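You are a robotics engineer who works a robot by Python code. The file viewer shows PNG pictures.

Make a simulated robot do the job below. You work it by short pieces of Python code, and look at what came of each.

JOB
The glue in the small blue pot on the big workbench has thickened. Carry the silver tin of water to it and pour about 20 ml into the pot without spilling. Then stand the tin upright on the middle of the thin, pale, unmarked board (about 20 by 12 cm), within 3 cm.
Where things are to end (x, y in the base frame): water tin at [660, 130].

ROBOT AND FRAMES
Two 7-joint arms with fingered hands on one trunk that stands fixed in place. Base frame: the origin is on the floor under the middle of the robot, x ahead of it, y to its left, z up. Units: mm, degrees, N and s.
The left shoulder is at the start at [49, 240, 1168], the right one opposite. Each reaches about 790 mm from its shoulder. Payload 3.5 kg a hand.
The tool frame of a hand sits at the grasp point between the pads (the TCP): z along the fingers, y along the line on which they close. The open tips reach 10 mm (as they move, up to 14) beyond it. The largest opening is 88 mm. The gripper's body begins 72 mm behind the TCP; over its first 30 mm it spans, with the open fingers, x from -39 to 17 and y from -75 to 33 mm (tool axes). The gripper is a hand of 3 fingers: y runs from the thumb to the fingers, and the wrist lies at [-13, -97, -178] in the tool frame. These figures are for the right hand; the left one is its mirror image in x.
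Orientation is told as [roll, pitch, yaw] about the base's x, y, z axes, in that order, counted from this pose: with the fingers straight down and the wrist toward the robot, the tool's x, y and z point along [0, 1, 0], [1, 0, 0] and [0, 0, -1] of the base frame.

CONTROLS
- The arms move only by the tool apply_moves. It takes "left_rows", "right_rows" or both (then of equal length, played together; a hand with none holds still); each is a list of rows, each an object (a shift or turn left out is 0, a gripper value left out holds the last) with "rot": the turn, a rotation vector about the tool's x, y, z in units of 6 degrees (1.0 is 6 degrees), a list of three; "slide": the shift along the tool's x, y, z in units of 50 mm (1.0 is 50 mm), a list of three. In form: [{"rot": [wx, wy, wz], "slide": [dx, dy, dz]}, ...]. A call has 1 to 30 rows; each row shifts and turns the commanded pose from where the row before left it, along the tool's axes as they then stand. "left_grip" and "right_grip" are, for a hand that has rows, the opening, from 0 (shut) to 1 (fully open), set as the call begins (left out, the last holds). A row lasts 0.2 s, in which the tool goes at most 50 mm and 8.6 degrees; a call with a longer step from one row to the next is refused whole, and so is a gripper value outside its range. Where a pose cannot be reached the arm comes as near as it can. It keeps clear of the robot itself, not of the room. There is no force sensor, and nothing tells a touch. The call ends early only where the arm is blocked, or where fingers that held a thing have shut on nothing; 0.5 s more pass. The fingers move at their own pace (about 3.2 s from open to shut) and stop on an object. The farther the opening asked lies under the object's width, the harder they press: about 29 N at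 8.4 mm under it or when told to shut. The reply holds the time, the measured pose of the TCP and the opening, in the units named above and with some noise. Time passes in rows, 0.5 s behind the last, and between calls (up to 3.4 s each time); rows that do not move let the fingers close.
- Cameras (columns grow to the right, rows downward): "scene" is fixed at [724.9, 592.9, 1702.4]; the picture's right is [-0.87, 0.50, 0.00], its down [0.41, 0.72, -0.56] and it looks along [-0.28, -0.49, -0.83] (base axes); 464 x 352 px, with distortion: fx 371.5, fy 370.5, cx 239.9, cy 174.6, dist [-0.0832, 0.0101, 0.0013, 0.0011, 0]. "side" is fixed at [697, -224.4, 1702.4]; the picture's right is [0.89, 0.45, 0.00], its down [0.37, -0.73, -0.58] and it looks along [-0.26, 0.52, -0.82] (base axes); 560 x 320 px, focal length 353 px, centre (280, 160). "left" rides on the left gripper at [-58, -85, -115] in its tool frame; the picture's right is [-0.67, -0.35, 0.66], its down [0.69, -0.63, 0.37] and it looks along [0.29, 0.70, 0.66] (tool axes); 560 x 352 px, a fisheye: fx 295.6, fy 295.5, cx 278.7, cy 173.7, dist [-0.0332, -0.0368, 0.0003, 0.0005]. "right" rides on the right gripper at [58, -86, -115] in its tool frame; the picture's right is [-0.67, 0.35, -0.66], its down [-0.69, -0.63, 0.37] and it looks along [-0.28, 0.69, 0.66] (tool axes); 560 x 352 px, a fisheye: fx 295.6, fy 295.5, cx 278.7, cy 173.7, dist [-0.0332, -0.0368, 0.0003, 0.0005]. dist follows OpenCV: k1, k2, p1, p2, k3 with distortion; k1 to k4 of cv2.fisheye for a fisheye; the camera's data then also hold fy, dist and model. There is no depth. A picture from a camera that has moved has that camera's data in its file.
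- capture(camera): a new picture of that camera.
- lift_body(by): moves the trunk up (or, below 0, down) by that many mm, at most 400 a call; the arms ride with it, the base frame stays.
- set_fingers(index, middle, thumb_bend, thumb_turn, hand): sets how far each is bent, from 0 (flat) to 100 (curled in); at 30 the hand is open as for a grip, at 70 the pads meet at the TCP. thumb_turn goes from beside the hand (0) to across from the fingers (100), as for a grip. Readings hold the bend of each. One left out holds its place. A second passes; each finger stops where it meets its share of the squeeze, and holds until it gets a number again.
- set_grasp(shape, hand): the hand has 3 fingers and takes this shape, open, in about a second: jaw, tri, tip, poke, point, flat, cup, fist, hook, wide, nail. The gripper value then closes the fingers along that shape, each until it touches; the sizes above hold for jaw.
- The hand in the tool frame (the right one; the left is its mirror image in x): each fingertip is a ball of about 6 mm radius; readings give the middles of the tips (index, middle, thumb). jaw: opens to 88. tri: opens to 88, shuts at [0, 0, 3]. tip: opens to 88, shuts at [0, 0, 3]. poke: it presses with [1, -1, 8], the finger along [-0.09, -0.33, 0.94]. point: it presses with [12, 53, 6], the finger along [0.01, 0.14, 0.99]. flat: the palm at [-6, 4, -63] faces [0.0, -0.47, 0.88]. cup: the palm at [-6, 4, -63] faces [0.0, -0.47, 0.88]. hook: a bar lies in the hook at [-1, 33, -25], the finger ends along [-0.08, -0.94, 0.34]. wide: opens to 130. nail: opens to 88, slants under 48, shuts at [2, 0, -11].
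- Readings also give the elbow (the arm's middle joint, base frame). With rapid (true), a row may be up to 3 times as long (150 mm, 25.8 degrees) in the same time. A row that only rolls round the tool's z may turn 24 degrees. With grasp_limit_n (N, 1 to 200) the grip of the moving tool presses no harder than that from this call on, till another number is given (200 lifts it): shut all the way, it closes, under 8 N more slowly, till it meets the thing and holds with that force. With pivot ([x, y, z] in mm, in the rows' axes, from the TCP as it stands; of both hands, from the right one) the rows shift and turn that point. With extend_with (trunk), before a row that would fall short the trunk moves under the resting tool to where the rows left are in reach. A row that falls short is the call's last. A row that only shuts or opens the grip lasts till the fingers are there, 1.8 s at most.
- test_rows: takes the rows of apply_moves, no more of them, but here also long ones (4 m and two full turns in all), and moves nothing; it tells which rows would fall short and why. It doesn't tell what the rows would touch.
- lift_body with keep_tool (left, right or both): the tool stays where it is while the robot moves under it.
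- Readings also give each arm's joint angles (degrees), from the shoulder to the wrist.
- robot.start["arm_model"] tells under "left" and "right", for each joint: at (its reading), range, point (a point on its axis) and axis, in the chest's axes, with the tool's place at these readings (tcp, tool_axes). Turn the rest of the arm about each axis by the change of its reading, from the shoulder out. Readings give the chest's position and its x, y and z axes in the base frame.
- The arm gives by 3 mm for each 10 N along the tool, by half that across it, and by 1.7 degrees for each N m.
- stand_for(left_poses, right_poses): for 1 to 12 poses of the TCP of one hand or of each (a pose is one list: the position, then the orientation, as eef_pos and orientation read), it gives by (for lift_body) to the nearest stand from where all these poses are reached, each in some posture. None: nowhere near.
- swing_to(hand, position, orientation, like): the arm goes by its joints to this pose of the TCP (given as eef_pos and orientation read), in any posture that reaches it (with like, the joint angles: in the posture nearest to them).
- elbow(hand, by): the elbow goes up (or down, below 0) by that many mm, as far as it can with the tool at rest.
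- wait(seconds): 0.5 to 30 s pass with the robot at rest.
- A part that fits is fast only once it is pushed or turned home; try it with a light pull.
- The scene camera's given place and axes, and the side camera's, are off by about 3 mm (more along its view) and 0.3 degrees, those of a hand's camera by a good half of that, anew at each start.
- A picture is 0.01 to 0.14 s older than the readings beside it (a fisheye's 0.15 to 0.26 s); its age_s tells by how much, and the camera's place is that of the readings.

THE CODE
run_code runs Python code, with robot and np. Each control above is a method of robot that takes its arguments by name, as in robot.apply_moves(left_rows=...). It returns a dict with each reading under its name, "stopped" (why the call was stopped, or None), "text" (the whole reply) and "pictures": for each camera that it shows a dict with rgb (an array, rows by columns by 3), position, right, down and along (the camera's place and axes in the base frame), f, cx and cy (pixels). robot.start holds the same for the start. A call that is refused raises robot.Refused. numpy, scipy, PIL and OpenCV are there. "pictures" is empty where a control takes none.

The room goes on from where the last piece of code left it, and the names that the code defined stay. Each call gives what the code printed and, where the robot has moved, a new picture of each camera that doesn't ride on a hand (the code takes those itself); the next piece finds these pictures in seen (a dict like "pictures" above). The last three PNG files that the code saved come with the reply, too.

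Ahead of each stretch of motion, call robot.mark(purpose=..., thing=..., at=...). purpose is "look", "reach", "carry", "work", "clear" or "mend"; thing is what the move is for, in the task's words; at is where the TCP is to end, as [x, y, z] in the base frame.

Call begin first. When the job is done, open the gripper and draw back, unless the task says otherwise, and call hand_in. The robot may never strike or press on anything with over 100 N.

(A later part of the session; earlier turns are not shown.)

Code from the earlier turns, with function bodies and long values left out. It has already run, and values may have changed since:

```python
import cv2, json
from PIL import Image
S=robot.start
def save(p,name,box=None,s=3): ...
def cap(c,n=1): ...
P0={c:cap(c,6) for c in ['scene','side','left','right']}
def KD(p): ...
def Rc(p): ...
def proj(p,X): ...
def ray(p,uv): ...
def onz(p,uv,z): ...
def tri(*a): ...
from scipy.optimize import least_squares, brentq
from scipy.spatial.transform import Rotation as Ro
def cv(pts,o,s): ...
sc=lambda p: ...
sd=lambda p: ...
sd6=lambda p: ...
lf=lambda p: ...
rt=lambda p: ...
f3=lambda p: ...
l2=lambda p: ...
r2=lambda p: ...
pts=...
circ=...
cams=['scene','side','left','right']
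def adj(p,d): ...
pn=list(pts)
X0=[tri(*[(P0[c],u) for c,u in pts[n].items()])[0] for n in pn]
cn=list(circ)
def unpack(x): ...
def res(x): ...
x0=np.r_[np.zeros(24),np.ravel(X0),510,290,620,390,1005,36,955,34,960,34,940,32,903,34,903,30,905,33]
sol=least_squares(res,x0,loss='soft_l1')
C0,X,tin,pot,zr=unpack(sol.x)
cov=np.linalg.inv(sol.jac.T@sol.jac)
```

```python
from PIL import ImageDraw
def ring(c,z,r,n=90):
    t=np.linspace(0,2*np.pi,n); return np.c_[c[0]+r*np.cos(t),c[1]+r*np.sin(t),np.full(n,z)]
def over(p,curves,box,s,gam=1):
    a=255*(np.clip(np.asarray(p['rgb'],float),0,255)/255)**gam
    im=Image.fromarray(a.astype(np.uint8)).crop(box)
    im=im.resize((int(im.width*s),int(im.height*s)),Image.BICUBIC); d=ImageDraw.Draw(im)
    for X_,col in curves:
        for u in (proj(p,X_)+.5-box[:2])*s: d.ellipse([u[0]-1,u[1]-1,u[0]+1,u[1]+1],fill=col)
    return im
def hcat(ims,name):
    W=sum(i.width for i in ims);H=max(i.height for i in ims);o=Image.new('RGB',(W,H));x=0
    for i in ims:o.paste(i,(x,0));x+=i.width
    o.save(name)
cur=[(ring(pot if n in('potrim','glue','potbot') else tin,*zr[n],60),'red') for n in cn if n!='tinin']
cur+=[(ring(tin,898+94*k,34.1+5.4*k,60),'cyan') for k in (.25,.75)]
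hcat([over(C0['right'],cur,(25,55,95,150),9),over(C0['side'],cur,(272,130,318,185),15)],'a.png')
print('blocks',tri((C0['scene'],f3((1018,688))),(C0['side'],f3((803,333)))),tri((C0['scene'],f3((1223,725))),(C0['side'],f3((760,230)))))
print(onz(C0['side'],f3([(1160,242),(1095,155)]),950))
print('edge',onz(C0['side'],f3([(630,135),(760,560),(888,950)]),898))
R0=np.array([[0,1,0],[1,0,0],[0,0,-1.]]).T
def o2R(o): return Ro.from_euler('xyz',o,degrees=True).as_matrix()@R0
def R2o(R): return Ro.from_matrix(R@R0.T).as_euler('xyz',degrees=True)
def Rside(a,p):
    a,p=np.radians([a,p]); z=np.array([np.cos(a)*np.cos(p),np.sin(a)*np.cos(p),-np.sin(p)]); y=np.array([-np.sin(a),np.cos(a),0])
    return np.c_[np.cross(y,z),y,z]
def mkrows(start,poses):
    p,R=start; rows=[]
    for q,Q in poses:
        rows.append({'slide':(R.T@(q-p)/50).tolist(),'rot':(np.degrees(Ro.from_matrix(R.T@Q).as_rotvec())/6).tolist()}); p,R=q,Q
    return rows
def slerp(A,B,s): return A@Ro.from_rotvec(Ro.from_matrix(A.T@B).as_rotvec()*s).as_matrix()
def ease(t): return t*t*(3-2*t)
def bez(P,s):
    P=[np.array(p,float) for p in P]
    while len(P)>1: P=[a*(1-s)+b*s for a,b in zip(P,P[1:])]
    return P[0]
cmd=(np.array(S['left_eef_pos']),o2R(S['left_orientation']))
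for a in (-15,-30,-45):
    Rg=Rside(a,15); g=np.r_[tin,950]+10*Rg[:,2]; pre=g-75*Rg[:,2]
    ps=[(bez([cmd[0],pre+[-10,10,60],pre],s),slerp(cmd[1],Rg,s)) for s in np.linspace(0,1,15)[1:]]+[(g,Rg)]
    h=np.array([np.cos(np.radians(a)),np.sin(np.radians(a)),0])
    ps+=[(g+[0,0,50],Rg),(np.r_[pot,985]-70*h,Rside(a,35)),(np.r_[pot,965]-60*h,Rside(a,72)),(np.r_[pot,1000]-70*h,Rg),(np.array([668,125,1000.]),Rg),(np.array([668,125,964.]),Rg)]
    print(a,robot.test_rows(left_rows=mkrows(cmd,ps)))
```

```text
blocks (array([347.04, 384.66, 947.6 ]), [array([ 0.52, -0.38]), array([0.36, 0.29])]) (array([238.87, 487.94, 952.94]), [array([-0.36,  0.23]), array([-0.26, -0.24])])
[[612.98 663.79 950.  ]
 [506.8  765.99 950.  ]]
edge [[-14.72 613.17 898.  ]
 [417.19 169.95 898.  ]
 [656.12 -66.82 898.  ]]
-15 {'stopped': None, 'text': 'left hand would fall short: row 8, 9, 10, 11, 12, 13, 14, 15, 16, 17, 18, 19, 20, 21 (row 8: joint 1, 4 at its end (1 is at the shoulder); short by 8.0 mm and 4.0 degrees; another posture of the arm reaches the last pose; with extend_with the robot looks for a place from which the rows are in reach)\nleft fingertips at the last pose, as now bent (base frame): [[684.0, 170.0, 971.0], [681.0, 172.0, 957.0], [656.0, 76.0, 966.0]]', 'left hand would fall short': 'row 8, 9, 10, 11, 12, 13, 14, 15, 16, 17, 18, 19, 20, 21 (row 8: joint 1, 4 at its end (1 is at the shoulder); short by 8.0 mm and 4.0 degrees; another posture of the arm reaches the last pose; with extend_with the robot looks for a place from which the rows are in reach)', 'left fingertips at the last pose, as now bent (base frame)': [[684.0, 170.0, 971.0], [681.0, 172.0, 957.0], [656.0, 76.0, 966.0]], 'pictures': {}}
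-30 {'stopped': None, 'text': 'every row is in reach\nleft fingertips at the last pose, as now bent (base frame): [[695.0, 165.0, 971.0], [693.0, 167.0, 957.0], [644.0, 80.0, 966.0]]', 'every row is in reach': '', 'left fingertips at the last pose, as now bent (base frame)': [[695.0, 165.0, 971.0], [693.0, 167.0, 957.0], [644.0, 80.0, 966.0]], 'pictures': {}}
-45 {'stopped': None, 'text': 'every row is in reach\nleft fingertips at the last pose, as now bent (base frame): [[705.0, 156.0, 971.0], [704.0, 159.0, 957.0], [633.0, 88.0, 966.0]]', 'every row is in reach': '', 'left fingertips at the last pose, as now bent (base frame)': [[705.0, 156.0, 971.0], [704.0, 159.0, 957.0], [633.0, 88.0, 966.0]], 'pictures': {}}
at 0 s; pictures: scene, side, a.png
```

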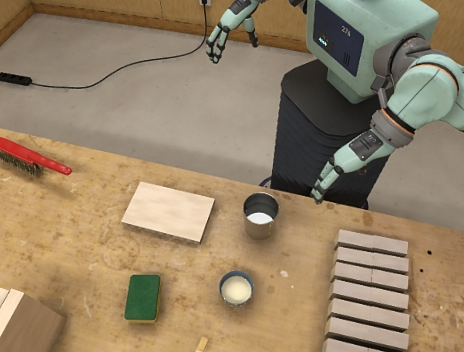

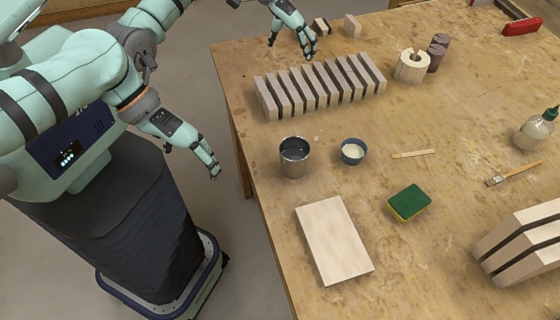

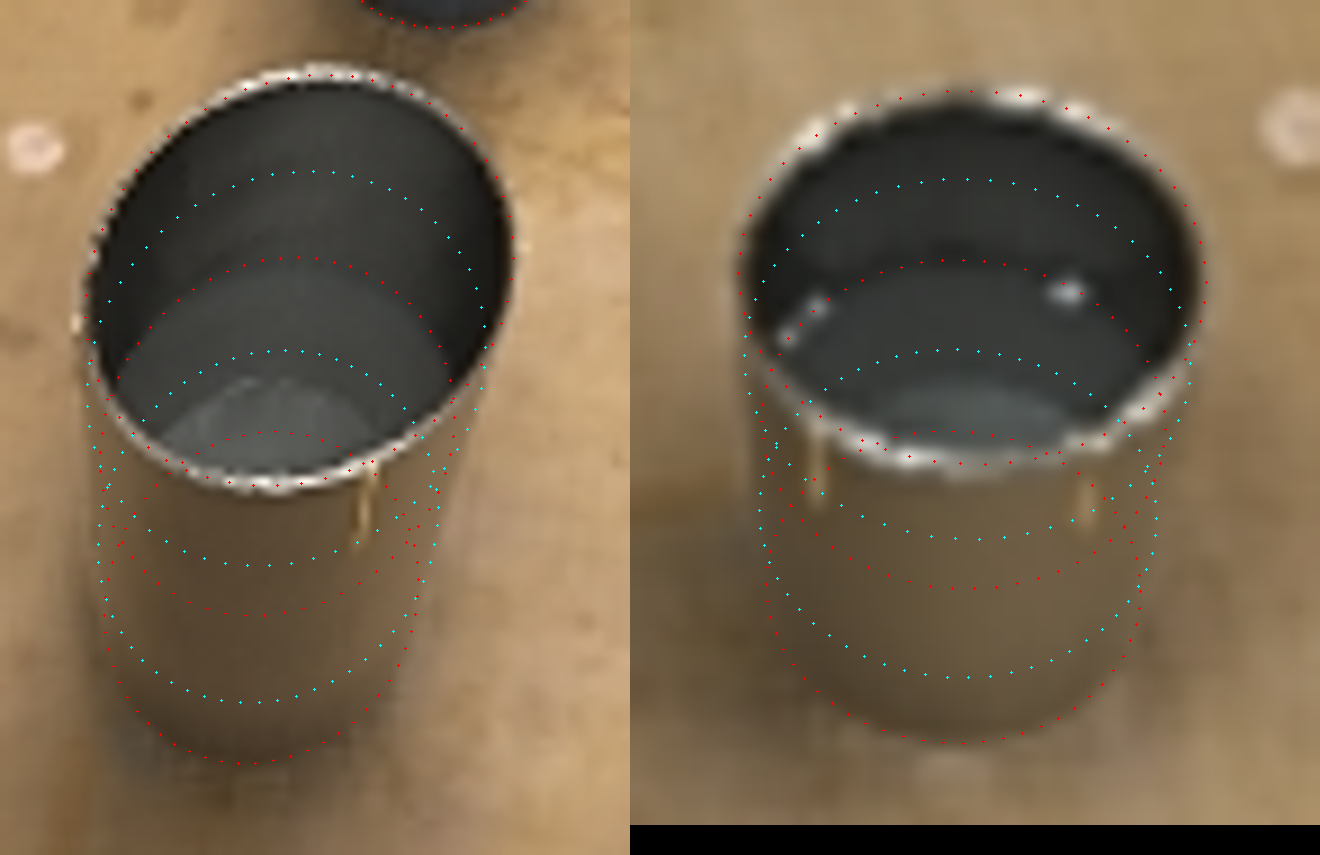

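```python
def rect(p,O,U,V,ur,vr,s):
    us=np.arange(ur[0],ur[1],1/s);vs=np.arange(vr[0],vr[1],1/s)
    uu,vv=np.meshgrid(us,vs); W=O+uu.reshape(-1,1)*U+vv.reshape(-1,1)*V
    m=proj(p,W).reshape(*uu.shape,2).astype(np.float32)
    return cv2.remap(np.asarray(p['rgb'],np.float32),m[...,0],m[...,1],cv2.INTER_CUBIC)
def gridim(a,ur,vr,s,step=20,circles=()):
    im=Image.fromarray(np.clip(a,0,255).astype(np.uint8));d=ImageDraw.Draw(im)
    for u in range(int(np.ceil(ur[0]/step))*step,ur[1],step):
        for v in range(int(np.ceil(vr[0]/step))*step,vr[1],step):
            x,y=(u-ur[0])*s,(v-vr[0])*s; d.ellipse([x-1,y-1,x+1,y+1],fill='red' if (u and v) else 'blue')
    for (cu,cv_,r) in circles: d.ellipse([(cu-r-ur[0])*s,(cv_-r-vr[0])*s,(cu+r-ur[0])*s,(cv_+r-vr[0])*s],outline='yellow')
    return im
Rr=o2R(S['right_orientation']);pr=np.array(S['right_eef_pos'])
ur=(-140,80);vr=(-200,40)
ims=[gridim(rect(C0['scene'],pr,Rr[:,1],Rr[:,2],ur,vr,2.5),ur,vr,2.5,20,[(0,-8,39)]),
gridim(rect(C0['side'],cmd[0],cmd[1][:,1],cmd[1][:,2],ur,vr,2.5),ur,vr,2.5,20,[(0,-8,39)]),
gridim(rect(C0['left'],cmd[0],cmd[1][:,1],cmd[1][:,2],ur,vr,2.5),ur,vr,2.5,20,[(0,-8,39)])]
hcat(ims,'a.png')
AM=S['arm_model']['left']
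def fk(q,rd=S):
    Ch=np.array(rd['chest axes']).T; c=np.array(rd['chest position'])
    R=np.eye(3);t=np.zeros(3);P=[];A=[]
    for i in range(7):
        p=np.array(AM['point'][i]);a=np.array(AM['axis'][i]);a/=np.linalg.norm(a)
        P.append(Ch@(R@p+t)+c);A.append(Ch@R@a)
        Ri=Ro.from_rotvec(a*np.radians(q[i]-AM['at'][i])).as_matrix()
        t=t+R@(p-Ri@p);R=R@Ri
    return Ch@(R@AM['tcp']+t)+c,Ch@R@np.array(AM['tool_axes']).T,np.array(P),np.array(A)
def ik(q,p,R,rd=S):
    q=np.array(q,float)
    for i in range(200):
        x,Q,P,A=fk(q,rd); e=np.r_[(p-x)/300,Ro.from_matrix(R@Q.T).as_rotvec()]
        if np.linalg.norm(e)<1e-4:break
        J=np.r_[np.cross(A,x-P).T/300,A.T]; dq=np.degrees(J.T@np.linalg.solve(J@J.T+1e-4*np.eye(6),e))
        q+=dq*min(1,2/np.abs(dq).max())
    return q
for a in (-30,-40):
    Rg=Rside(a,20); g=np.r_[tin,950]+8*Rg[:,2]; pre=g-70*Rg[:,2]
    ps=[(bez([cmd[0],pre+[-10,10,60],pre],s),slerp(cmd[1],Rg,s)) for s in np.linspace(0,1,6)[1:]]+[(g,Rg)]
    h=np.array([np.cos(np.radians(a)),np.sin(np.radians(a)),0])
    ps+=[(g+[0,0,50],Rg),(np.r_[pot,985]-70*h,Rside(a,35)),(np.r_[pot,965]-60*h,Rside(a,75)),(np.r_[pot,1000]-70*h,Rg),(np.array([668,125,1000.]),Rg),(np.array([668,125,964.]),Rg)]
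    q=S['left_joint angles'];print(a)
    for p,R in ps:
        q=ik(q,p,R);P=fk(q)[2];print(p.round(),q.round(),P[3].round(),P[5].round(),P[6].round())
```

```text
-30
[ 417.  355. 1129.] [  7.  88.  27. 128. 106. -92.  82.] [  84.  540. 1169.] [ 295.  385. 1288.] [ 333.  382. 1249.]
[ 422.  333. 1078.] [  2.  74.  23. 137.  85. -86.  98.] [  69.  532. 1092.] [ 275.  371. 1212.] [ 319.  368. 1179.]
[ 428.  317. 1035.] [ -1.  56.  16. 143.  61. -82. 109.] [  48.  495. 1006.] [ 258.  352. 1140.] [ 306.  351. 1114.]
[432. 305. 999.] [ -5.  37.   9. 143.  37. -75. 113.] [ 17. 426. 932.] [ 246.  328. 1075.] [ 297.  331. 1055.]
[436. 298. 971.] [-10.  20.   4. 140.  15. -61. 117.] [-13. 343. 889.] [ 240.  300. 1020.] [ 292.  308. 1005.]
[493. 266. 947.] [  0.  14.  -2. 129.   6. -59. 116.] [ 40. 313. 874.] [296. 267. 996.] [349. 275. 981.]
[493. 266. 997.] [  5.  15.   1. 135.  14. -72. 117.] [ 70. 315. 876.] [ 296.  267. 1046.] [ 349.  275. 1031.]
[553. 415. 985.] [ 15.  37.  15. 112.  42. -75. 106.] [122. 420. 936.] [ 372.  408. 1077.] [ 420.  419. 1051.]
[561. 410. 965.] [  36.   40.    1.   99.   56. -124.  113.] [222. 413. 987.] [ 462.  356. 1134.] [ 489.  379. 1091.]
[ 553.  415. 1000.] [ 11.  32.  18. 112.  38. -57. 103.] [100. 403. 919.] [ 356.  417. 1049.] [ 408.  425. 1034.]
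[ 668.  125. 1000.] [ 37.  -2.  -4.  93. -12. -63. 122.] [224. 201. 922.] [ 471.  127. 1049.] [ 523.  135. 1034.]
[668. 125. 964.] [ 35.  -2.  -6.  89. -16. -57. 125.] [213. 206. 914.] [ 471.  127. 1013.] [523. 135. 998.]
-40
[ 419.  358. 1129.] [  8.  88.  26. 126. 108. -91.  79.] [  85.  540. 1169.] [ 300.  393. 1290.] [ 338.  389. 1250.]
[ 426.  339. 1078.] [  3.  73.  24. 133.  90. -84.  90.] [  70.  531. 1089.] [ 285.  388. 1215.] [ 328.  382. 1181.]
[ 432.  324. 1035.] [ -1.  56.  20. 138.  70. -78.  97.] [  47.  494. 1005.] [ 270.  378. 1144.] [ 317.  371. 1116.]
[438. 313. 999.] [ -5.  38.  16. 138.  52. -69.  98.] [ 18. 430. 934.] [ 258.  363. 1078.] [ 308.  358. 1057.]
[442. 307. 971.] [ -9.  21.  13. 136.  38. -56.  97.] [ -8. 352. 892.] [ 249.  343. 1020.] [ 302.  342. 1005.]
[493. 264. 947.] [ -0.  13.   6. 127.  27. -54.  95.] [ 39. 311. 874.] [299. 300. 996.] [352. 299. 981.]
[493. 264. 997.] [  5.  14.   8. 133.  32. -68. 101.] [ 68. 318. 876.] [ 299.  301. 1046.] [ 352.  299. 1031.]
[560. 425. 985.] [ 16.  39.  18. 105.  56. -69.  89.] [125. 431. 946.] [ 380.  450. 1077.] [ 429.  452. 1051.]
[567. 419. 965.] [  35.   47.   -1.   97.   60. -112.  101.] [ 210.  439. 1004.] [ 460.  382. 1134.] [ 491.  400. 1091.]
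[ 560.  425. 1000.] [ 13.  34.  22. 105.  59. -54.  82.] [110. 413. 928.] [ 366.  461. 1049.] [ 419.  460. 1034.]
[ 668.  125. 1000.] [ 37.  -3.   2.  94.   4. -57. 102.] [222. 204. 919.] [ 474.  161. 1049.] [ 527.  160. 1034.]
[668. 125. 964.] [ 34.  -2.   0.  91.   0. -50. 102.] [210. 208. 911.] [ 474.  161. 1013.] [527. 160. 998.]
at 0 s; pictures: a.png
```

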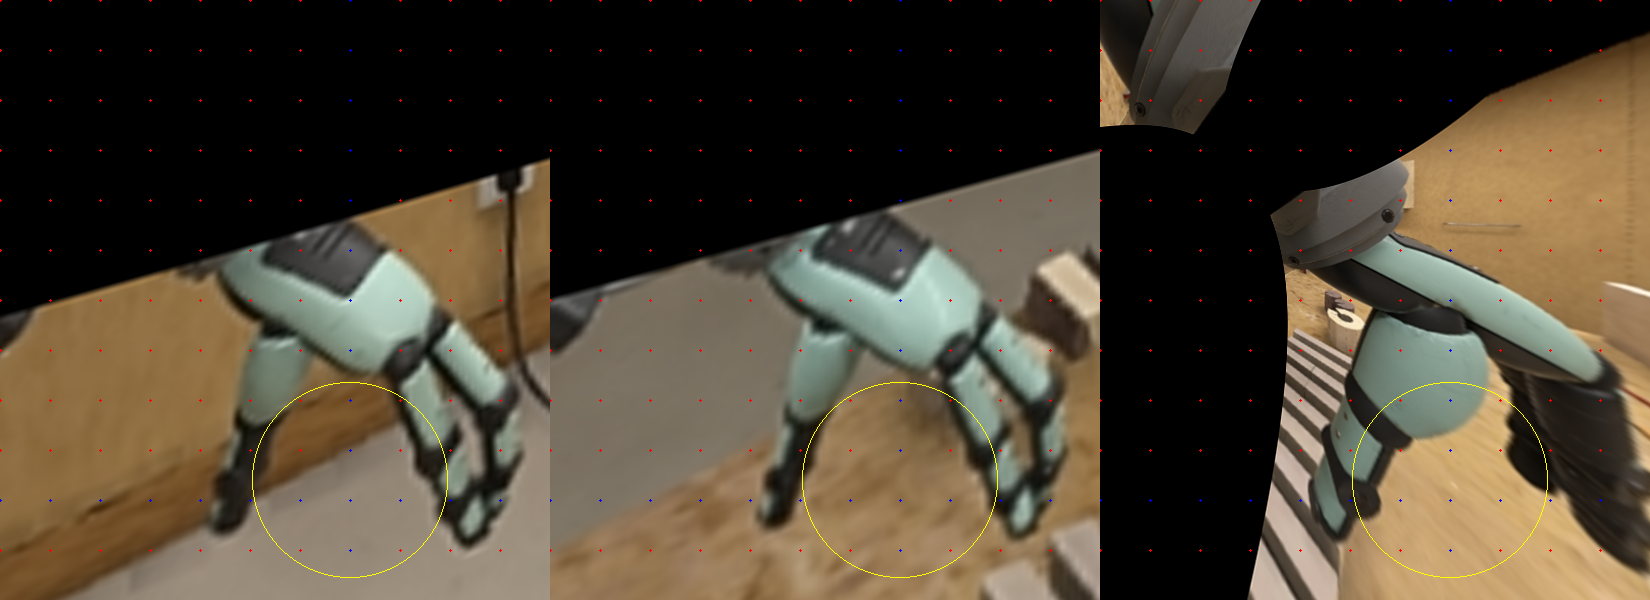

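```python
A=-38;PIT=20
Rg=Rside(A,PIT); hd=np.array([np.cos(np.radians(A)),np.sin(np.radians(A)),0])
g=np.r_[tin,950]+3*hd
robot.mark(purpose='reach',thing='silver tin of water',at=g.round().tolist())
r=robot.lift_body(by=120,keep_tool='both');print(r['text'])
r=robot.set_grasp(shape='wide',hand='left');print(r['text'])
cmd=(np.array(r['left_eef_pos']),o2R(r['left_orientation']))
pre=g-70*Rg[:,2]
ps=[(bez([cmd[0],pre+[-10,10,60],pre],s),slerp(cmd[1],Rg,s)) for s in np.linspace(0,1,6)[1:]]+[(g,Rg)]
ps+=[(g+[0,0,50],Rg),(np.r_[pot,985]-70*hd,Rside(A,35)),(np.r_[pot,965]-60*hd,Rside(A,78)),(np.r_[pot,1000]-70*hd,Rg),(np.array([662,126,1000.]),Rg),(np.array([662,126,964.]),Rg)]
print(robot.test_rows(left_rows=mkrows(cmd,ps))['text'])
q=r['left_joint angles']
for p,R in ps:
    q=ik(q,p,R,r);P=fk(q,r)[2];print(p.round(),q.round(),P[3].round(),P[5].round(),P[6].round())
```

```text
time: 2.5
left_eef_pos: [411.7, 380.4, 1188.6]
left_orientation: [-0.1, 0.1, 0.0]
left_finger_gap: 87.9
left_shape: jaw
left_bend: [30.0, 30.0, 30.0, 97.0]
left_fingertips: [[-4.9, 48.9, 2.3], [8.4, 50.3, 2.8], [-0.1, -50.1, 0.6]]
left_joint angles: [16.1, 96.8, -3.7, 121.8, 100.6, -77.4, 61.9]
left_elbow: [68.3, 534.5, 1335.5]
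right_eef_pos: [405.0, 14.4, 1209.9]
right_orientation: [-0.1, 0.2, 0.0]
right_finger_gap: 87.5
right_shape: jaw
right_bend: [30.0, 30.0, 30.0, 97.0]
right_fingertips: [[4.9, 49.0, 2.1], [-9.1, 50.3, 2.9], [0.2, -49.7, 0.7]]
right_joint angles: [121.1, 39.2, -94.0, 115.1, -126.5, 87.4, -101.0]
right_elbow: [283.9, -270.5, 1483.9]
trunk travel left (down, up): [-368.0, 87.0]
chest position: [-20.5, 1.4, 1293.2]
chest axes: [[0.9997, 0.0, -0.0234], [0.0, 1.0, -0.0015], [0.0234, 0.0015, 0.9997]]
time: 3.4
left_eef_pos: [411.6, 380.5, 1189.1]
left_orientation: [-0.1, 0.1, 0.1]
left_finger_gap: 127.8
left_shape: wide
left_bend: [14.0, 16.0, 0.0, 100.0]
left_fingertips: [[-5.0, 69.4, -10.2], [9.1, 69.2, -10.8], [-0.2, -69.9, -12.2]]
left_joint angles: [16.1, 96.9, -3.7, 121.8, 100.7, -77.4, 61.9]
left_elbow: [68.3, 534.5, 1335.5]
right_eef_pos: [404.5, 14.7, 1209.6]
right_orientation: [-0.1, 0.1, 0.0]
right_finger_gap: 87.5
right_shape: jaw
right_bend: [30.0, 30.0, 30.0, 97.0]
right_fingertips: [[4.9, 49.0, 2.1], [-9.1, 50.3, 2.9], [0.2, -49.7, 0.7]]
right_joint angles: [121.1, 39.3, -93.9, 115.1, -126.5, 87.4, -101.0]
right_elbow: [283.9, -270.5, 1483.9]
trunk travel left (down, up): [-368.0, 87.0]
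chest position: [-20.5, 1.4, 1293.1]
chest axes: [[0.9997, 0.0, -0.0234], [0.0, 1.0, -0.0015], [0.0234, 0.0015, 0.9997]]
every row is in reach
left fingertips at the last pose, as now bent (base frame): [[697.0, 186.0, 973.0], [694.0, 188.0, 960.0], [609.0, 78.0, 969.0]]
[ 418.  358. 1131.] [  3.  86.  -0. 126.  81. -67.  76.] [  53.  540. 1274.] [ 298.  392. 1291.] [ 337.  388. 1252.]
[ 423.  339. 1080.] [ -4.  70.  -1. 127.  61. -61.  86.] [  30.  523. 1189.] [ 281.  386. 1217.] [ 324.  380. 1183.]
[ 429.  324. 1037.] [ -9.  52.  -1. 125.  43. -53.  91.] [  -1.  477. 1107.] [ 265.  375. 1146.] [ 312.  370. 1118.]
[ 433.  314. 1002.] [-13.  35.  -1. 120.  29. -41.  92.] [ -29.  411. 1048.] [ 251.  359. 1080.] [ 302.  355. 1059.]
[437. 308. 974.] [-15.  19.   1. 114.  19. -27.  92.] [ -44.  339. 1014.] [ 243.  337. 1023.] [ 296.  338. 1008.]
[489. 267. 950.] [ -6.  11.  -1. 103.  12. -26.  90.] [  7. 298. 997.] [295. 297. 999.] [348. 297. 984.]
[ 489.  267. 1000.] [ -5.  12.   1. 112.  16. -37.  93.] [ 12. 302. 997.] [ 295.  297. 1049.] [ 348.  297. 1034.]
[558. 424. 985.] [ 10.  39.   1.  87.  41. -40.  87.] [  91.  427. 1066.] [ 378.  441. 1077.] [ 427.  445. 1051.]
[566. 417. 965.] [ 29.  38. -11.  80.  40. -90.  94.] [ 185.  407. 1100.] [ 468.  371. 1136.] [ 495.  392. 1093.]
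[ 558.  424. 1000.] [  7.  39.  -0.  85.  46. -20.  81.] [  78.  429. 1064.] [ 363.  453. 1049.] [ 416.  453. 1034.]
[ 662.  126. 1000.] [ 30. -12.  12.  71. -13. -26.  89.] [ 180.  169. 1045.] [ 467.  155. 1049.] [ 520.  156. 1034.]
[662. 126. 964.] [ 31. -12.  15.  63. -18. -17.  90.] [ 182.  169. 1046.] [ 467.  155. 1013.] [520. 156. 998.]
at 3 s; pictures: scene, side
```

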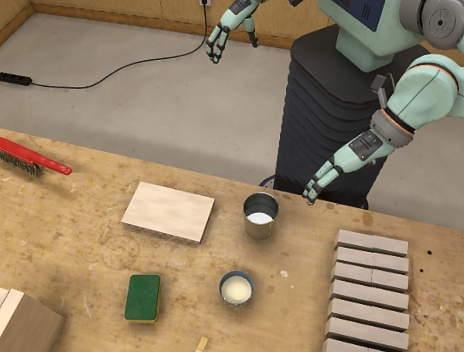

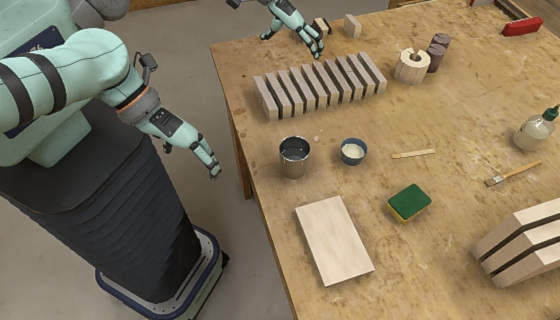

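```python
A=-25
Rg=Rside(A,PIT); hd=np.array([np.cos(np.radians(A)),np.sin(np.radians(A)),0])
g=np.r_[tin,950]+3*hd; pre=g-62*Rg[:,2]
P1={c:cap(c,6) for c in ['left','right']}
def go(poses,show=True,**kw):
    global cmd,last
    r=robot.apply_moves(left_rows=mkrows(cmd,poses),**kw); last=r
    cmd=poses[-1]
    p=np.array(r['left_eef_pos']);R=o2R(r['left_orientation'])
    if r['stopped']: print('STOPPED',r['text'])
    if show: print('t',r['time'],'pos',p,'err',p-cmd[0],np.degrees(Ro.from_matrix(cmd[1].T@R).as_rotvec()),'gap',r['left_finger_gap'],'q',r['left_joint angles'],'elbow',r['left_elbow'],'chest',r['chest position'])
    return r
N=20
ps=[(bez([cmd[0],pre+[-15,10,50],pre],ease(t)),slerp(cmd[1],Rg,ease(t))) for t in np.arange(1,N+1)/N]
rows=mkrows(cmd,ps);print(max(np.linalg.norm(x['rot'])*6 for x in rows),max(np.linalg.norm(x['slide'])*50 for x in rows))
t=robot.test_rows(left_rows=mkrows(cmd,ps+[(g,Rg)]))['text'];print(t)
if t.startswith('every'):
    r=go(ps,left_grip=0.85);print(r['left_fingertips'],r['pictures'].keys())
    P2=cap('left',6)
    cur=[(ring(pot if n in('potrim','glue','potbot') else tin,*zr[n],60),'red') for n in cn if n!='tinin']
    over(P2,cur,(0,0,560,352),2.5).save('a.png')
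```

```text
6.915676707598136 20.043407361839584
every row is in reach
left fingertips at the last pose, as now bent (base frame): [[510.0, 335.0, 959.0], [507.0, 337.0, 946.0], [449.0, 210.0, 955.0]]
t 8.5 pos [435.9 292.7 971.2] err [-0.96  0.02 -0.01] [0.  0.1 0. ] gap 109.7 q [-15.6, 11.2, -4.4, 117.0, -16.2, -36.2, 123.7] elbow [-47.6, 295.7, 1004.6] chest [-22.1, 0.4, 1292.9]
[[-4.0, 61.2, -3.1], [9.7, 60.9, -3.1], [-0.1, -60.4, -4.8]] dict_keys([])
at 9 s; pictures: scene, side, a.png
```

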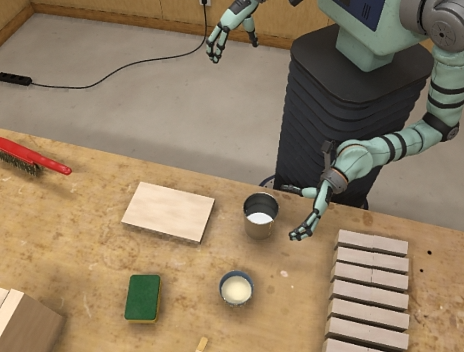

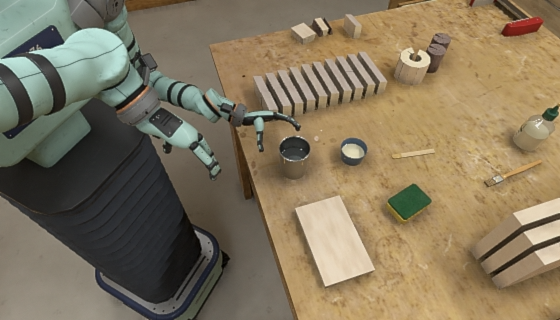

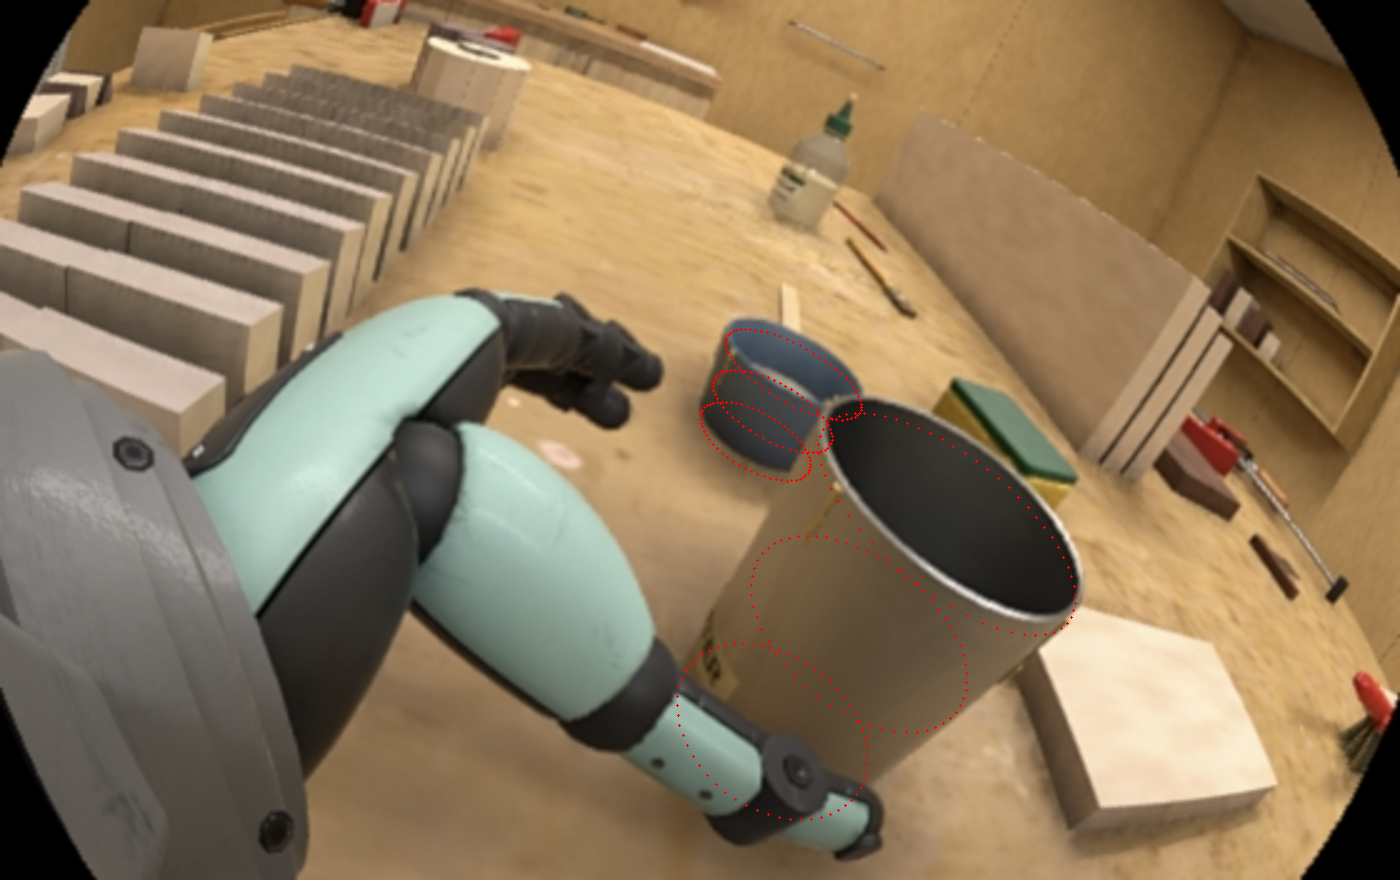

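```python
save(P2,'a.png',(260,115,450,335),5)
```

```text
at 9 s; pictures: a.png
```

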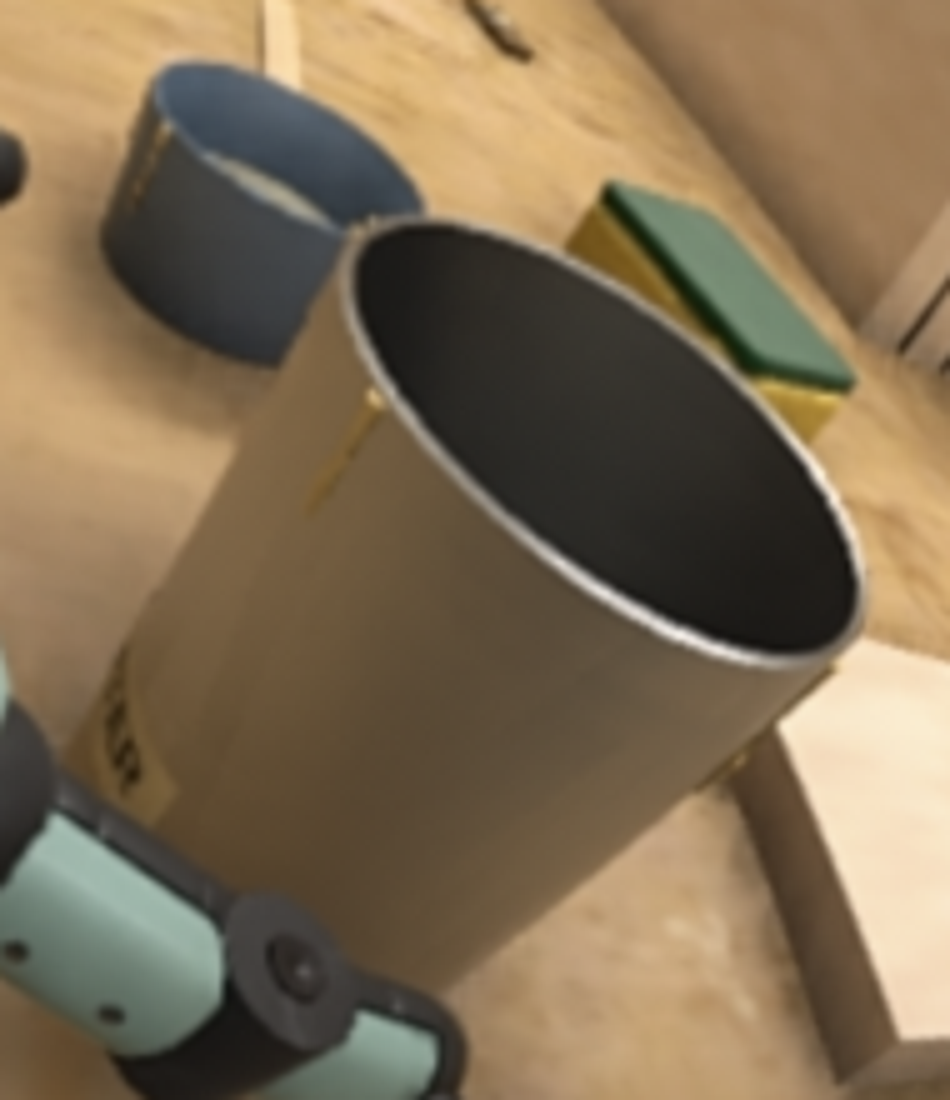

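```python
l5=lambda p:cv(p,(260,115),5); l25=lambda p:cv(p,(0,0),2.5)
circ['tinrim']['l2']=l5([(348,280),(362,240),(410,221),(480,230),(570,265),(660,318),(750,395),(820,480),(858,560),(862,610),(835,650),(780,661),(690,640),(600,592),(500,516),(420,432),(370,355)])
circ['potrim']['l2']=l5([(155,95),(168,68),(210,63),(270,82),(330,115),(385,160),(418,200),(335,229),(270,204),(210,167),(172,128)])
circ['potbot']['l2']=l5([(103,245),(125,287),(170,327),(225,356),(270,365)])
circ['glue']['l2']=l5([(210,153),(250,169),(290,191),(325,217)])
pts['pink']['l2']=l25((560,456)); pts['white']['l2']=l25((514,402)); pts['b0']['l2']=l25((1276,786)); pts['b1']['l2']=l5((900,1041)); pts['b3']['l2']=l25((1211,643))
def adjh(p,d,Rt):  # correction fixed in the tool frame
    T=Rt@o2R(S['left_orientation']).T
    return adj(p,np.r_[T@d[:3],T@d[3:]])
_un=unpack
def unpack(x):
    C,X,tin,pot,zr=_un(x); C['l2']=adjh(P2,x[12:18],Rg); return C,X,tin,pot,zr
sol=least_squares(res,sol.x,loss='soft_l1')
C0,X,tin,pot,zr=unpack(sol.x); DL=sol.x[12:18].copy(); DC=dict(zip(cams,sol.x[:24].reshape(4,6).copy()))
print(sol.x[:24].reshape(4,6)); print(dict(zip(pn,X))); print(tin,pot,zr); print(np.sqrt(np.mean(sol.fun**2)))
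cov=np.linalg.inv(sol.jac.T@sol.jac); print(np.sqrt(np.diag(cov))[-18:])
print('board',X[4:].mean(0))
p=C0['l2']
for u in l5([(330,272),(280,365),(228,468),(160,590),(70,745),(800,690),(690,795),(560,900),(450,985),(145,110),(125,170),(105,225)]):
    d=ray(p,u);c=tin if not (u[0]<292 and u[1]<165) else pot
    t=(c-p['position'][:2])@d[:2]/(d[:2]@d[:2]);W=p['position']+t*d;print(round(W[2],1),round(np.linalg.norm(W[:2]-c),2))
for c,u in circ['water'].items():
    print(c,[round(least_squares(lambda z:np.linalg.norm(onz(C0[c],u,z[0])[:,:2]-tin,axis=1)-rr,[950]).x[0],1) for rr in (36,37,38)])
```

```text
[[-0.11 -0.17  1.55 -0.01  0.05 -0.04]
 [-0.85  1.74 -1.62 -0.14 -0.28  0.11]
 [ 0.07  1.02 -0.23  0.05  0.26  0.02]
 [-0.04  1.02  4.05 -0.01  0.04  0.  ]]
{'pink': array([498.5 , 396.18, 900.82]), 'white': array([499.66, 430.03, 900.89]), 'dot': array([525.93, 387.99, 900.95]), 'blot': array([544.35, 411.76, 900.96]), 'b0': array([686.2 ,  16.03, 917.12]), 'b1': array([545.15, 156.29, 917.22]), 'b2': array([628.99, 240.32, 917.3 ]), 'b3': array([770.35, 100.4 , 917.38])}
[486.45 270.03] [612.41 380.88] {'tinrim': array([994.73,  38.93]), 'potrim': array([941.68,  35.25]), 'water': array([952.14,  34.97]), 'glue': array([919.23,  31.88]), 'tinbot': array([900.95,  33.96]), 'potbot': array([901.19,  29.86]), 'tinin': array([917.63,  32.76])}
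0.9112621016692667
[0.91 0.61 1.09 0.77 0.99 0.15 1.04 0.17 1.66 0.58 1.09 0.31 1.21 0.36
 1.17 0.33 2.15 0.93]
board [657.67 128.26 917.25]
990.6 40.17
976.1 39.41
958.8 38.01
935.3 36.74
899.2 34.96
985.9 38.82
964.8 38.23
938.3 36.5
912.6 35.2
933.5 34.2
917.3 31.99
901.8 30.24
scene [np.float64(952.4), np.float64(950.3), np.float64(948.3)]
side [np.float64(951.9), np.float64(950.3), np.float64(948.8)]
left [np.float64(949.9), np.float64(947.6), np.float64(945.4)]
right [np.float64(949.1), np.float64(947.5), np.float64(945.9)]
at 9 s; pictures: none, as the robot has not moved
```

```python
ZT=901.0
g=np.r_[tin,952]+3*hd
robot.mark(purpose='reach',thing='silver tin of water',at=g.round().tolist())
def line(a,b,N): return [(a[0]+(b[0]-a[0])*ease(t),slerp(a[1],b[1],ease(t))) for t in np.arange(1,N+1)/N]
r=go(line(cmd,(g,Rg),7),left_grip=0.76)
r=go([cmd],left_grip=0.0,grasp_limit_n=22);print(r['text'])
P3=cap('left',4);save(P3,'a.png',None,2.5)
P3r=cap('right',4);save(P3r,'b.png',(0,0,200,200),5)
```

```text
t 10.2 pos [489.4 269.8 953.5] err [0.24 1.04 1.5 ] [-0.   0.1  0. ] gap 98.2 q [-5.7, 11.3, -8.4, 105.5, -25.1, -37.5, 134.1] elbow [7.9, 293.3, 998.0] chest [-21.7, 0.2, 1293.4]
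t 12.1 pos [489.4 270.2 953.6] err [0.24 1.44 1.6 ] [-0.   0.1  0. ] gap 74.0 q [-5.7, 11.3, -8.4, 105.6, -24.9, -37.6, 134.0] elbow [7.9, 293.3, 998.0] chest [-21.8, 0.5, 1293.4]
time: 12.1
left_eef_pos: [489.4, 270.2, 953.6]
left_orientation: [-69.9, 0.0, 65.0]
left_finger_gap: 74.0
left_shape: wide
left_bend: [38.0, 38.0, 34.0, 99.0]
left_fingertips: [[-5.8, 41.1, 3.6], [9.4, 41.4, 3.4], [-0.2, -41.8, 2.9]]
left_joint angles: [-5.7, 11.3, -8.4, 105.6, -24.9, -37.6, 134.0]
left_elbow: [7.9, 293.3, 998.0]
right_eef_pos: [405.2, 14.7, 1209.1]
right_orientation: [-0.1, 0.1, 0.0]
right_finger_gap: 87.5
right_shape: jaw
right_bend: [30.0, 30.0, 30.0, 97.0]
right_fingertips: [[4.9, 49.0, 2.1], [-9.1, 50.3, 2.9], [0.2, -49.7, 0.7]]
right_joint angles: [121.0, 39.1, -94.0, 114.9, -126.5, 87.4, -101.0]
right_elbow: [287.6, -269.6, 1486.2]
left joints allow a turn about the tool's z of: [20.0, -80.0]
trunk travel left (down, up): [-368.0, 87.0]
chest position: [-21.8, 0.5, 1293.4]
chest axes: [[0.9997, 0.0, -0.0228], [0.0, 1.0, -0.0008], [0.0228, 0.0008, 0.9997]]
at 12 s; pictures: scene, side, a.png, b.png
```

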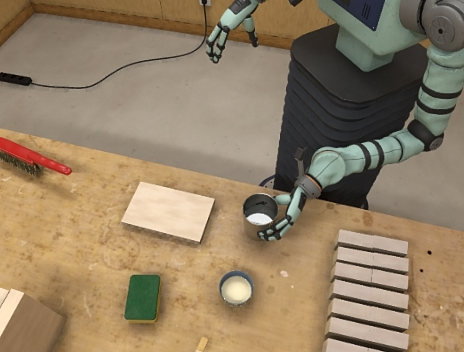

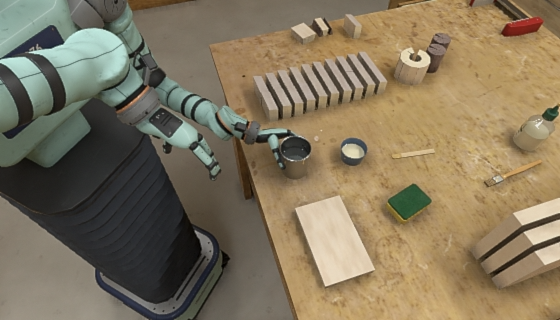

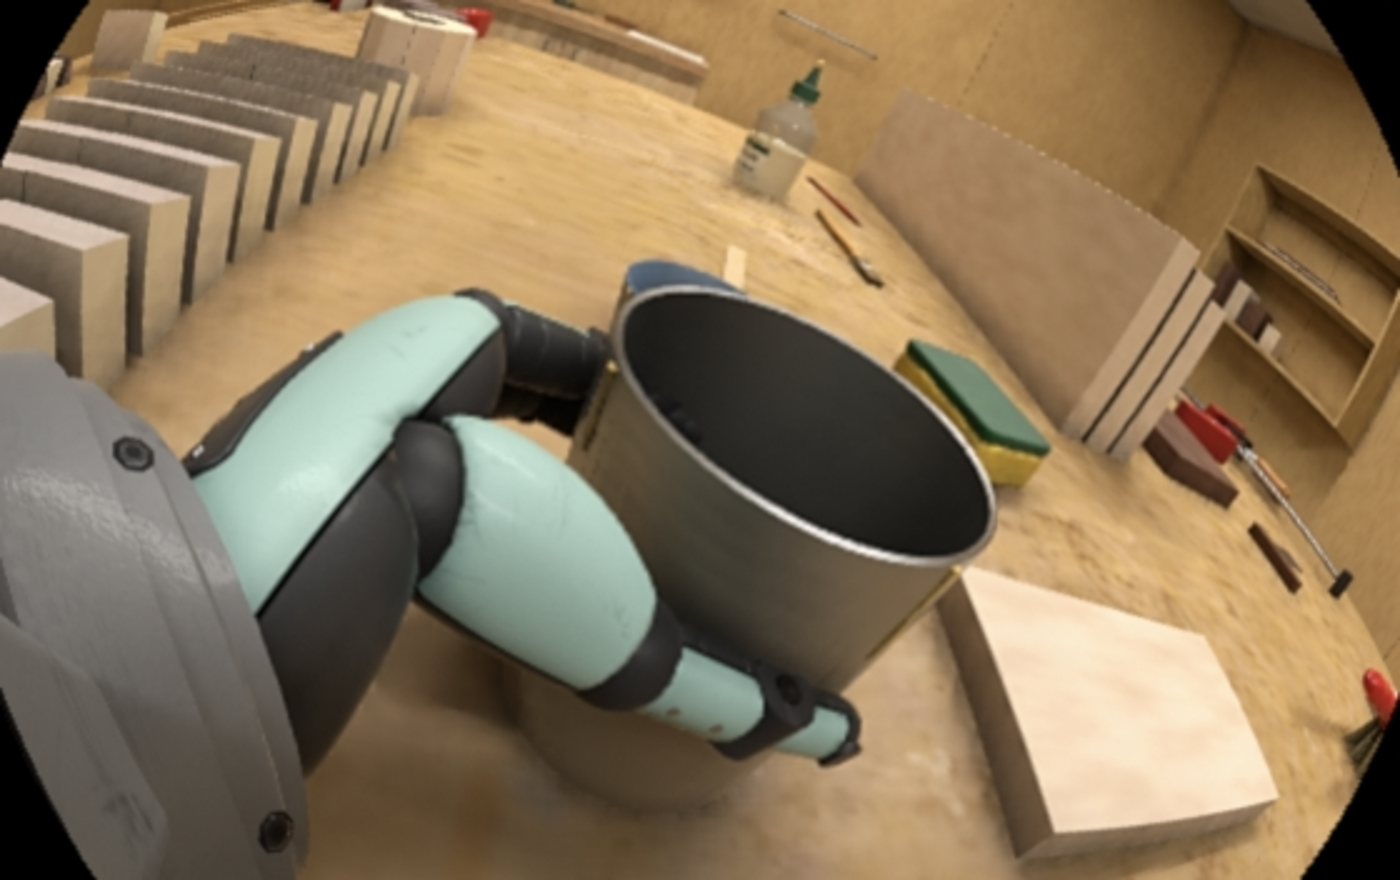

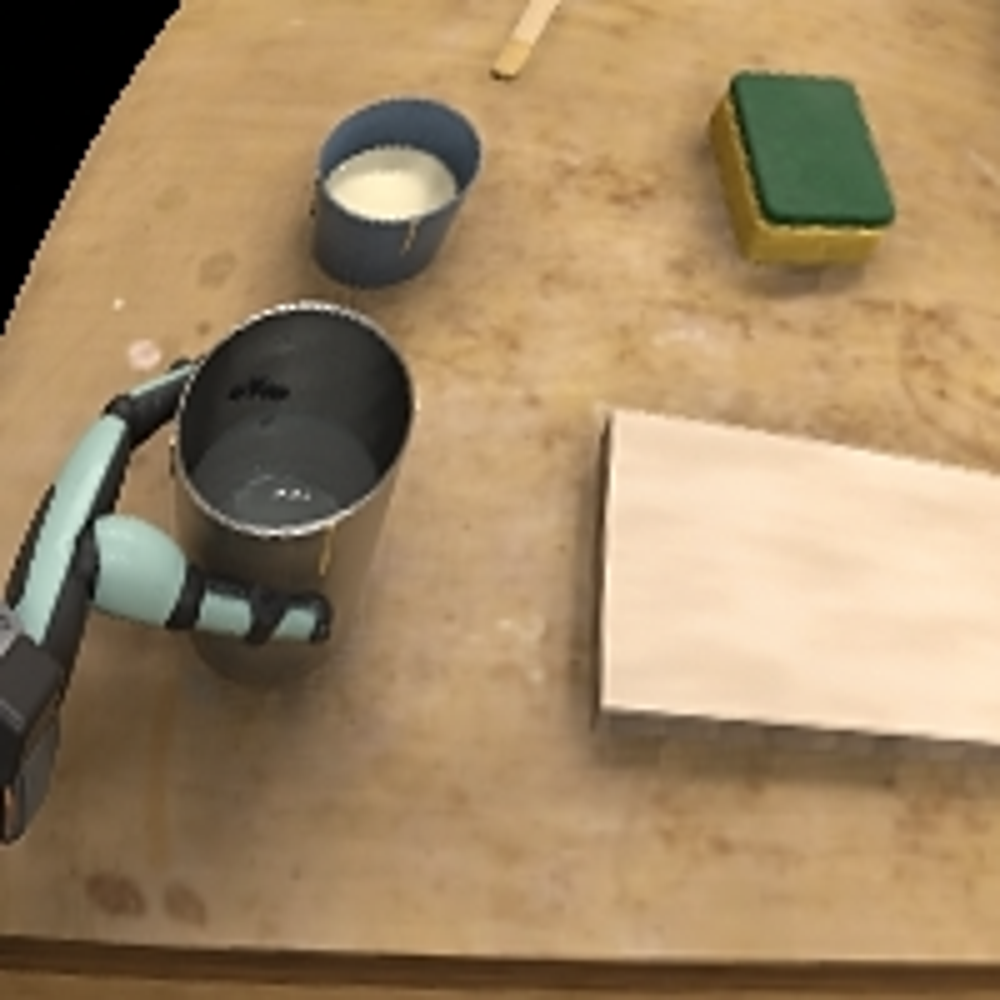

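```python
from scipy.ndimage import map_coordinates, gaussian_filter1d
def meas(r=None):
    r=r or last; return np.array(r['left_eef_pos']),o2R(r['left_orientation'])
# camera in the tool frame
pm,Rm=meas(); q_=adjh(P3,DL,Rm)
CT=dict(q_); CT['position']=Rm.T@(q_['position']-pm)
for k in ['right','down','along']: CT[k]=Rm.T@q_[k]
print({k:CT[k] for k in ['position','right','down','along']})
def ring3(c,n,r,t):
    u=np.array([0,0,1.]);u=u-n*(u@n);u/=np.linalg.norm(u);v=np.cross(n,u)
    return c+r*(np.cos(t)[:,None]*u+np.sin(t)[:,None]*v)
RIN=38.2
def fitrim(p,c,n,r=RIN,w=6):
    cam=dict(CT);cam['rgb']=p['rgb'];gray=np.asarray(p['rgb']).mean(2);t=np.linspace(0,2*np.pi,90,endpoint=False)
    for it in range(3):
        U=proj(cam,ring3(c,n,r,t));T=np.roll(U,-1,0)-np.roll(U,1,0);Nn=np.c_[T[:,1],-T[:,0]];Nn/=np.linalg.norm(Nn,axis=1)[:,None]
        if (Nn*(U-U.mean(0))).sum()<0:Nn=-Nn
        s=np.arange(-w,w,.1);E=[]
        for u,m in zip(U,Nn):
            pr=map_coordinates(gray,[u[1]+s*m[1],u[0]+s*m[0]],order=1);d=gaussian_filter1d(np.sqrt(pr),5,order=1);E.append(u+s[d.argmax()]*m)
        E=np.array(E);D=ray(cam,E)
        def f(x):
            nn=Ro.from_rotvec(x[3:]).apply(n);Q=proj(cam,ring3(x[:3],nn,r,t));Tt=np.roll(Q,-1,0)-np.roll(Q,1,0);M=np.c_[Tt[:,1],-Tt[:,0]];M/=np.linalg.norm(M,axis=1)[:,None]
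            return np.r_[((Q-E)*M).sum(1),x[3:]@n*10]
        so=least_squares(f,np.r_[c,0,0,0],loss='soft_l1',f_scale=.3);c=so.x[:3];n=Ro.from_rotvec(so.x[3:]).apply(n);w=max(2.5,w/2)
    return c,n,np.sqrt(np.mean(so.fun**2)),cam
c0=Rm.T@(np.r_[tin,994.7]-pm);n0=Rm.T@[0,0,1.]
c1,n1,e,cam=fitrim(P3,c0,n0)
print(c0,n0*100,c1,n1*100,e,'world',pm+Rm@c1,np.degrees((Rm@n1)[:2]))
over(cam,[(ring3(c1,n1,RIN,np.linspace(0,6.28,80)),'red')],(200,90,420,330),4).save('a.png')
# volume held at a tilt
H=92.5;rb=33.4;rt_=38.3
hs=np.linspace(0,H,800);rs=rb+(rt_-rb)*hs/H
def Vt(th,head=0):
    th=np.radians(th); x0=rt_-((H-hs)*np.cos(th)+head)/np.sin(th); k=np.clip(x0/rs,-1,1)
    return np.mean(rs**2*(np.arccos(k)-k*np.sqrt(1-k*k)))*H/1000
def Vup(h): r_=rb+(rt_-rb)*h/H; return np.pi*h*(rb*rb+rb*r_+r_*r_)/3000
for h in (46,48.5,51):
    V=Vup(h);print(h,V,brentq(lambda t:Vt(t)-V,10,89),brentq(lambda t:Vt(t)-V+20,10,89))
```

```text
{'position': array([ -56.44,  -85.31, -115.99]), 'right': array([-0.67, -0.35,  0.65]), 'down': array([ 0.68, -0.63,  0.36]), 'along': array([0.29, 0.69, 0.67])}
[-37.7   -1.41 -16.57] [-93.91   0.   -34.37] [-36.98   2.98 -14.34] [-93.95  -0.11 -34.24] 0.1801485577215314 world [489.98 273.22 993.25] [ 0.04 -0.09]
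46 173.26084262043688 51.406253204419656 54.363137357448466
48.5 183.38482074503438 49.80456446776752 52.885332359277065
51 193.58362355186298 48.09514338292687 51.35659488871017
at 12 s; pictures: a.png
```

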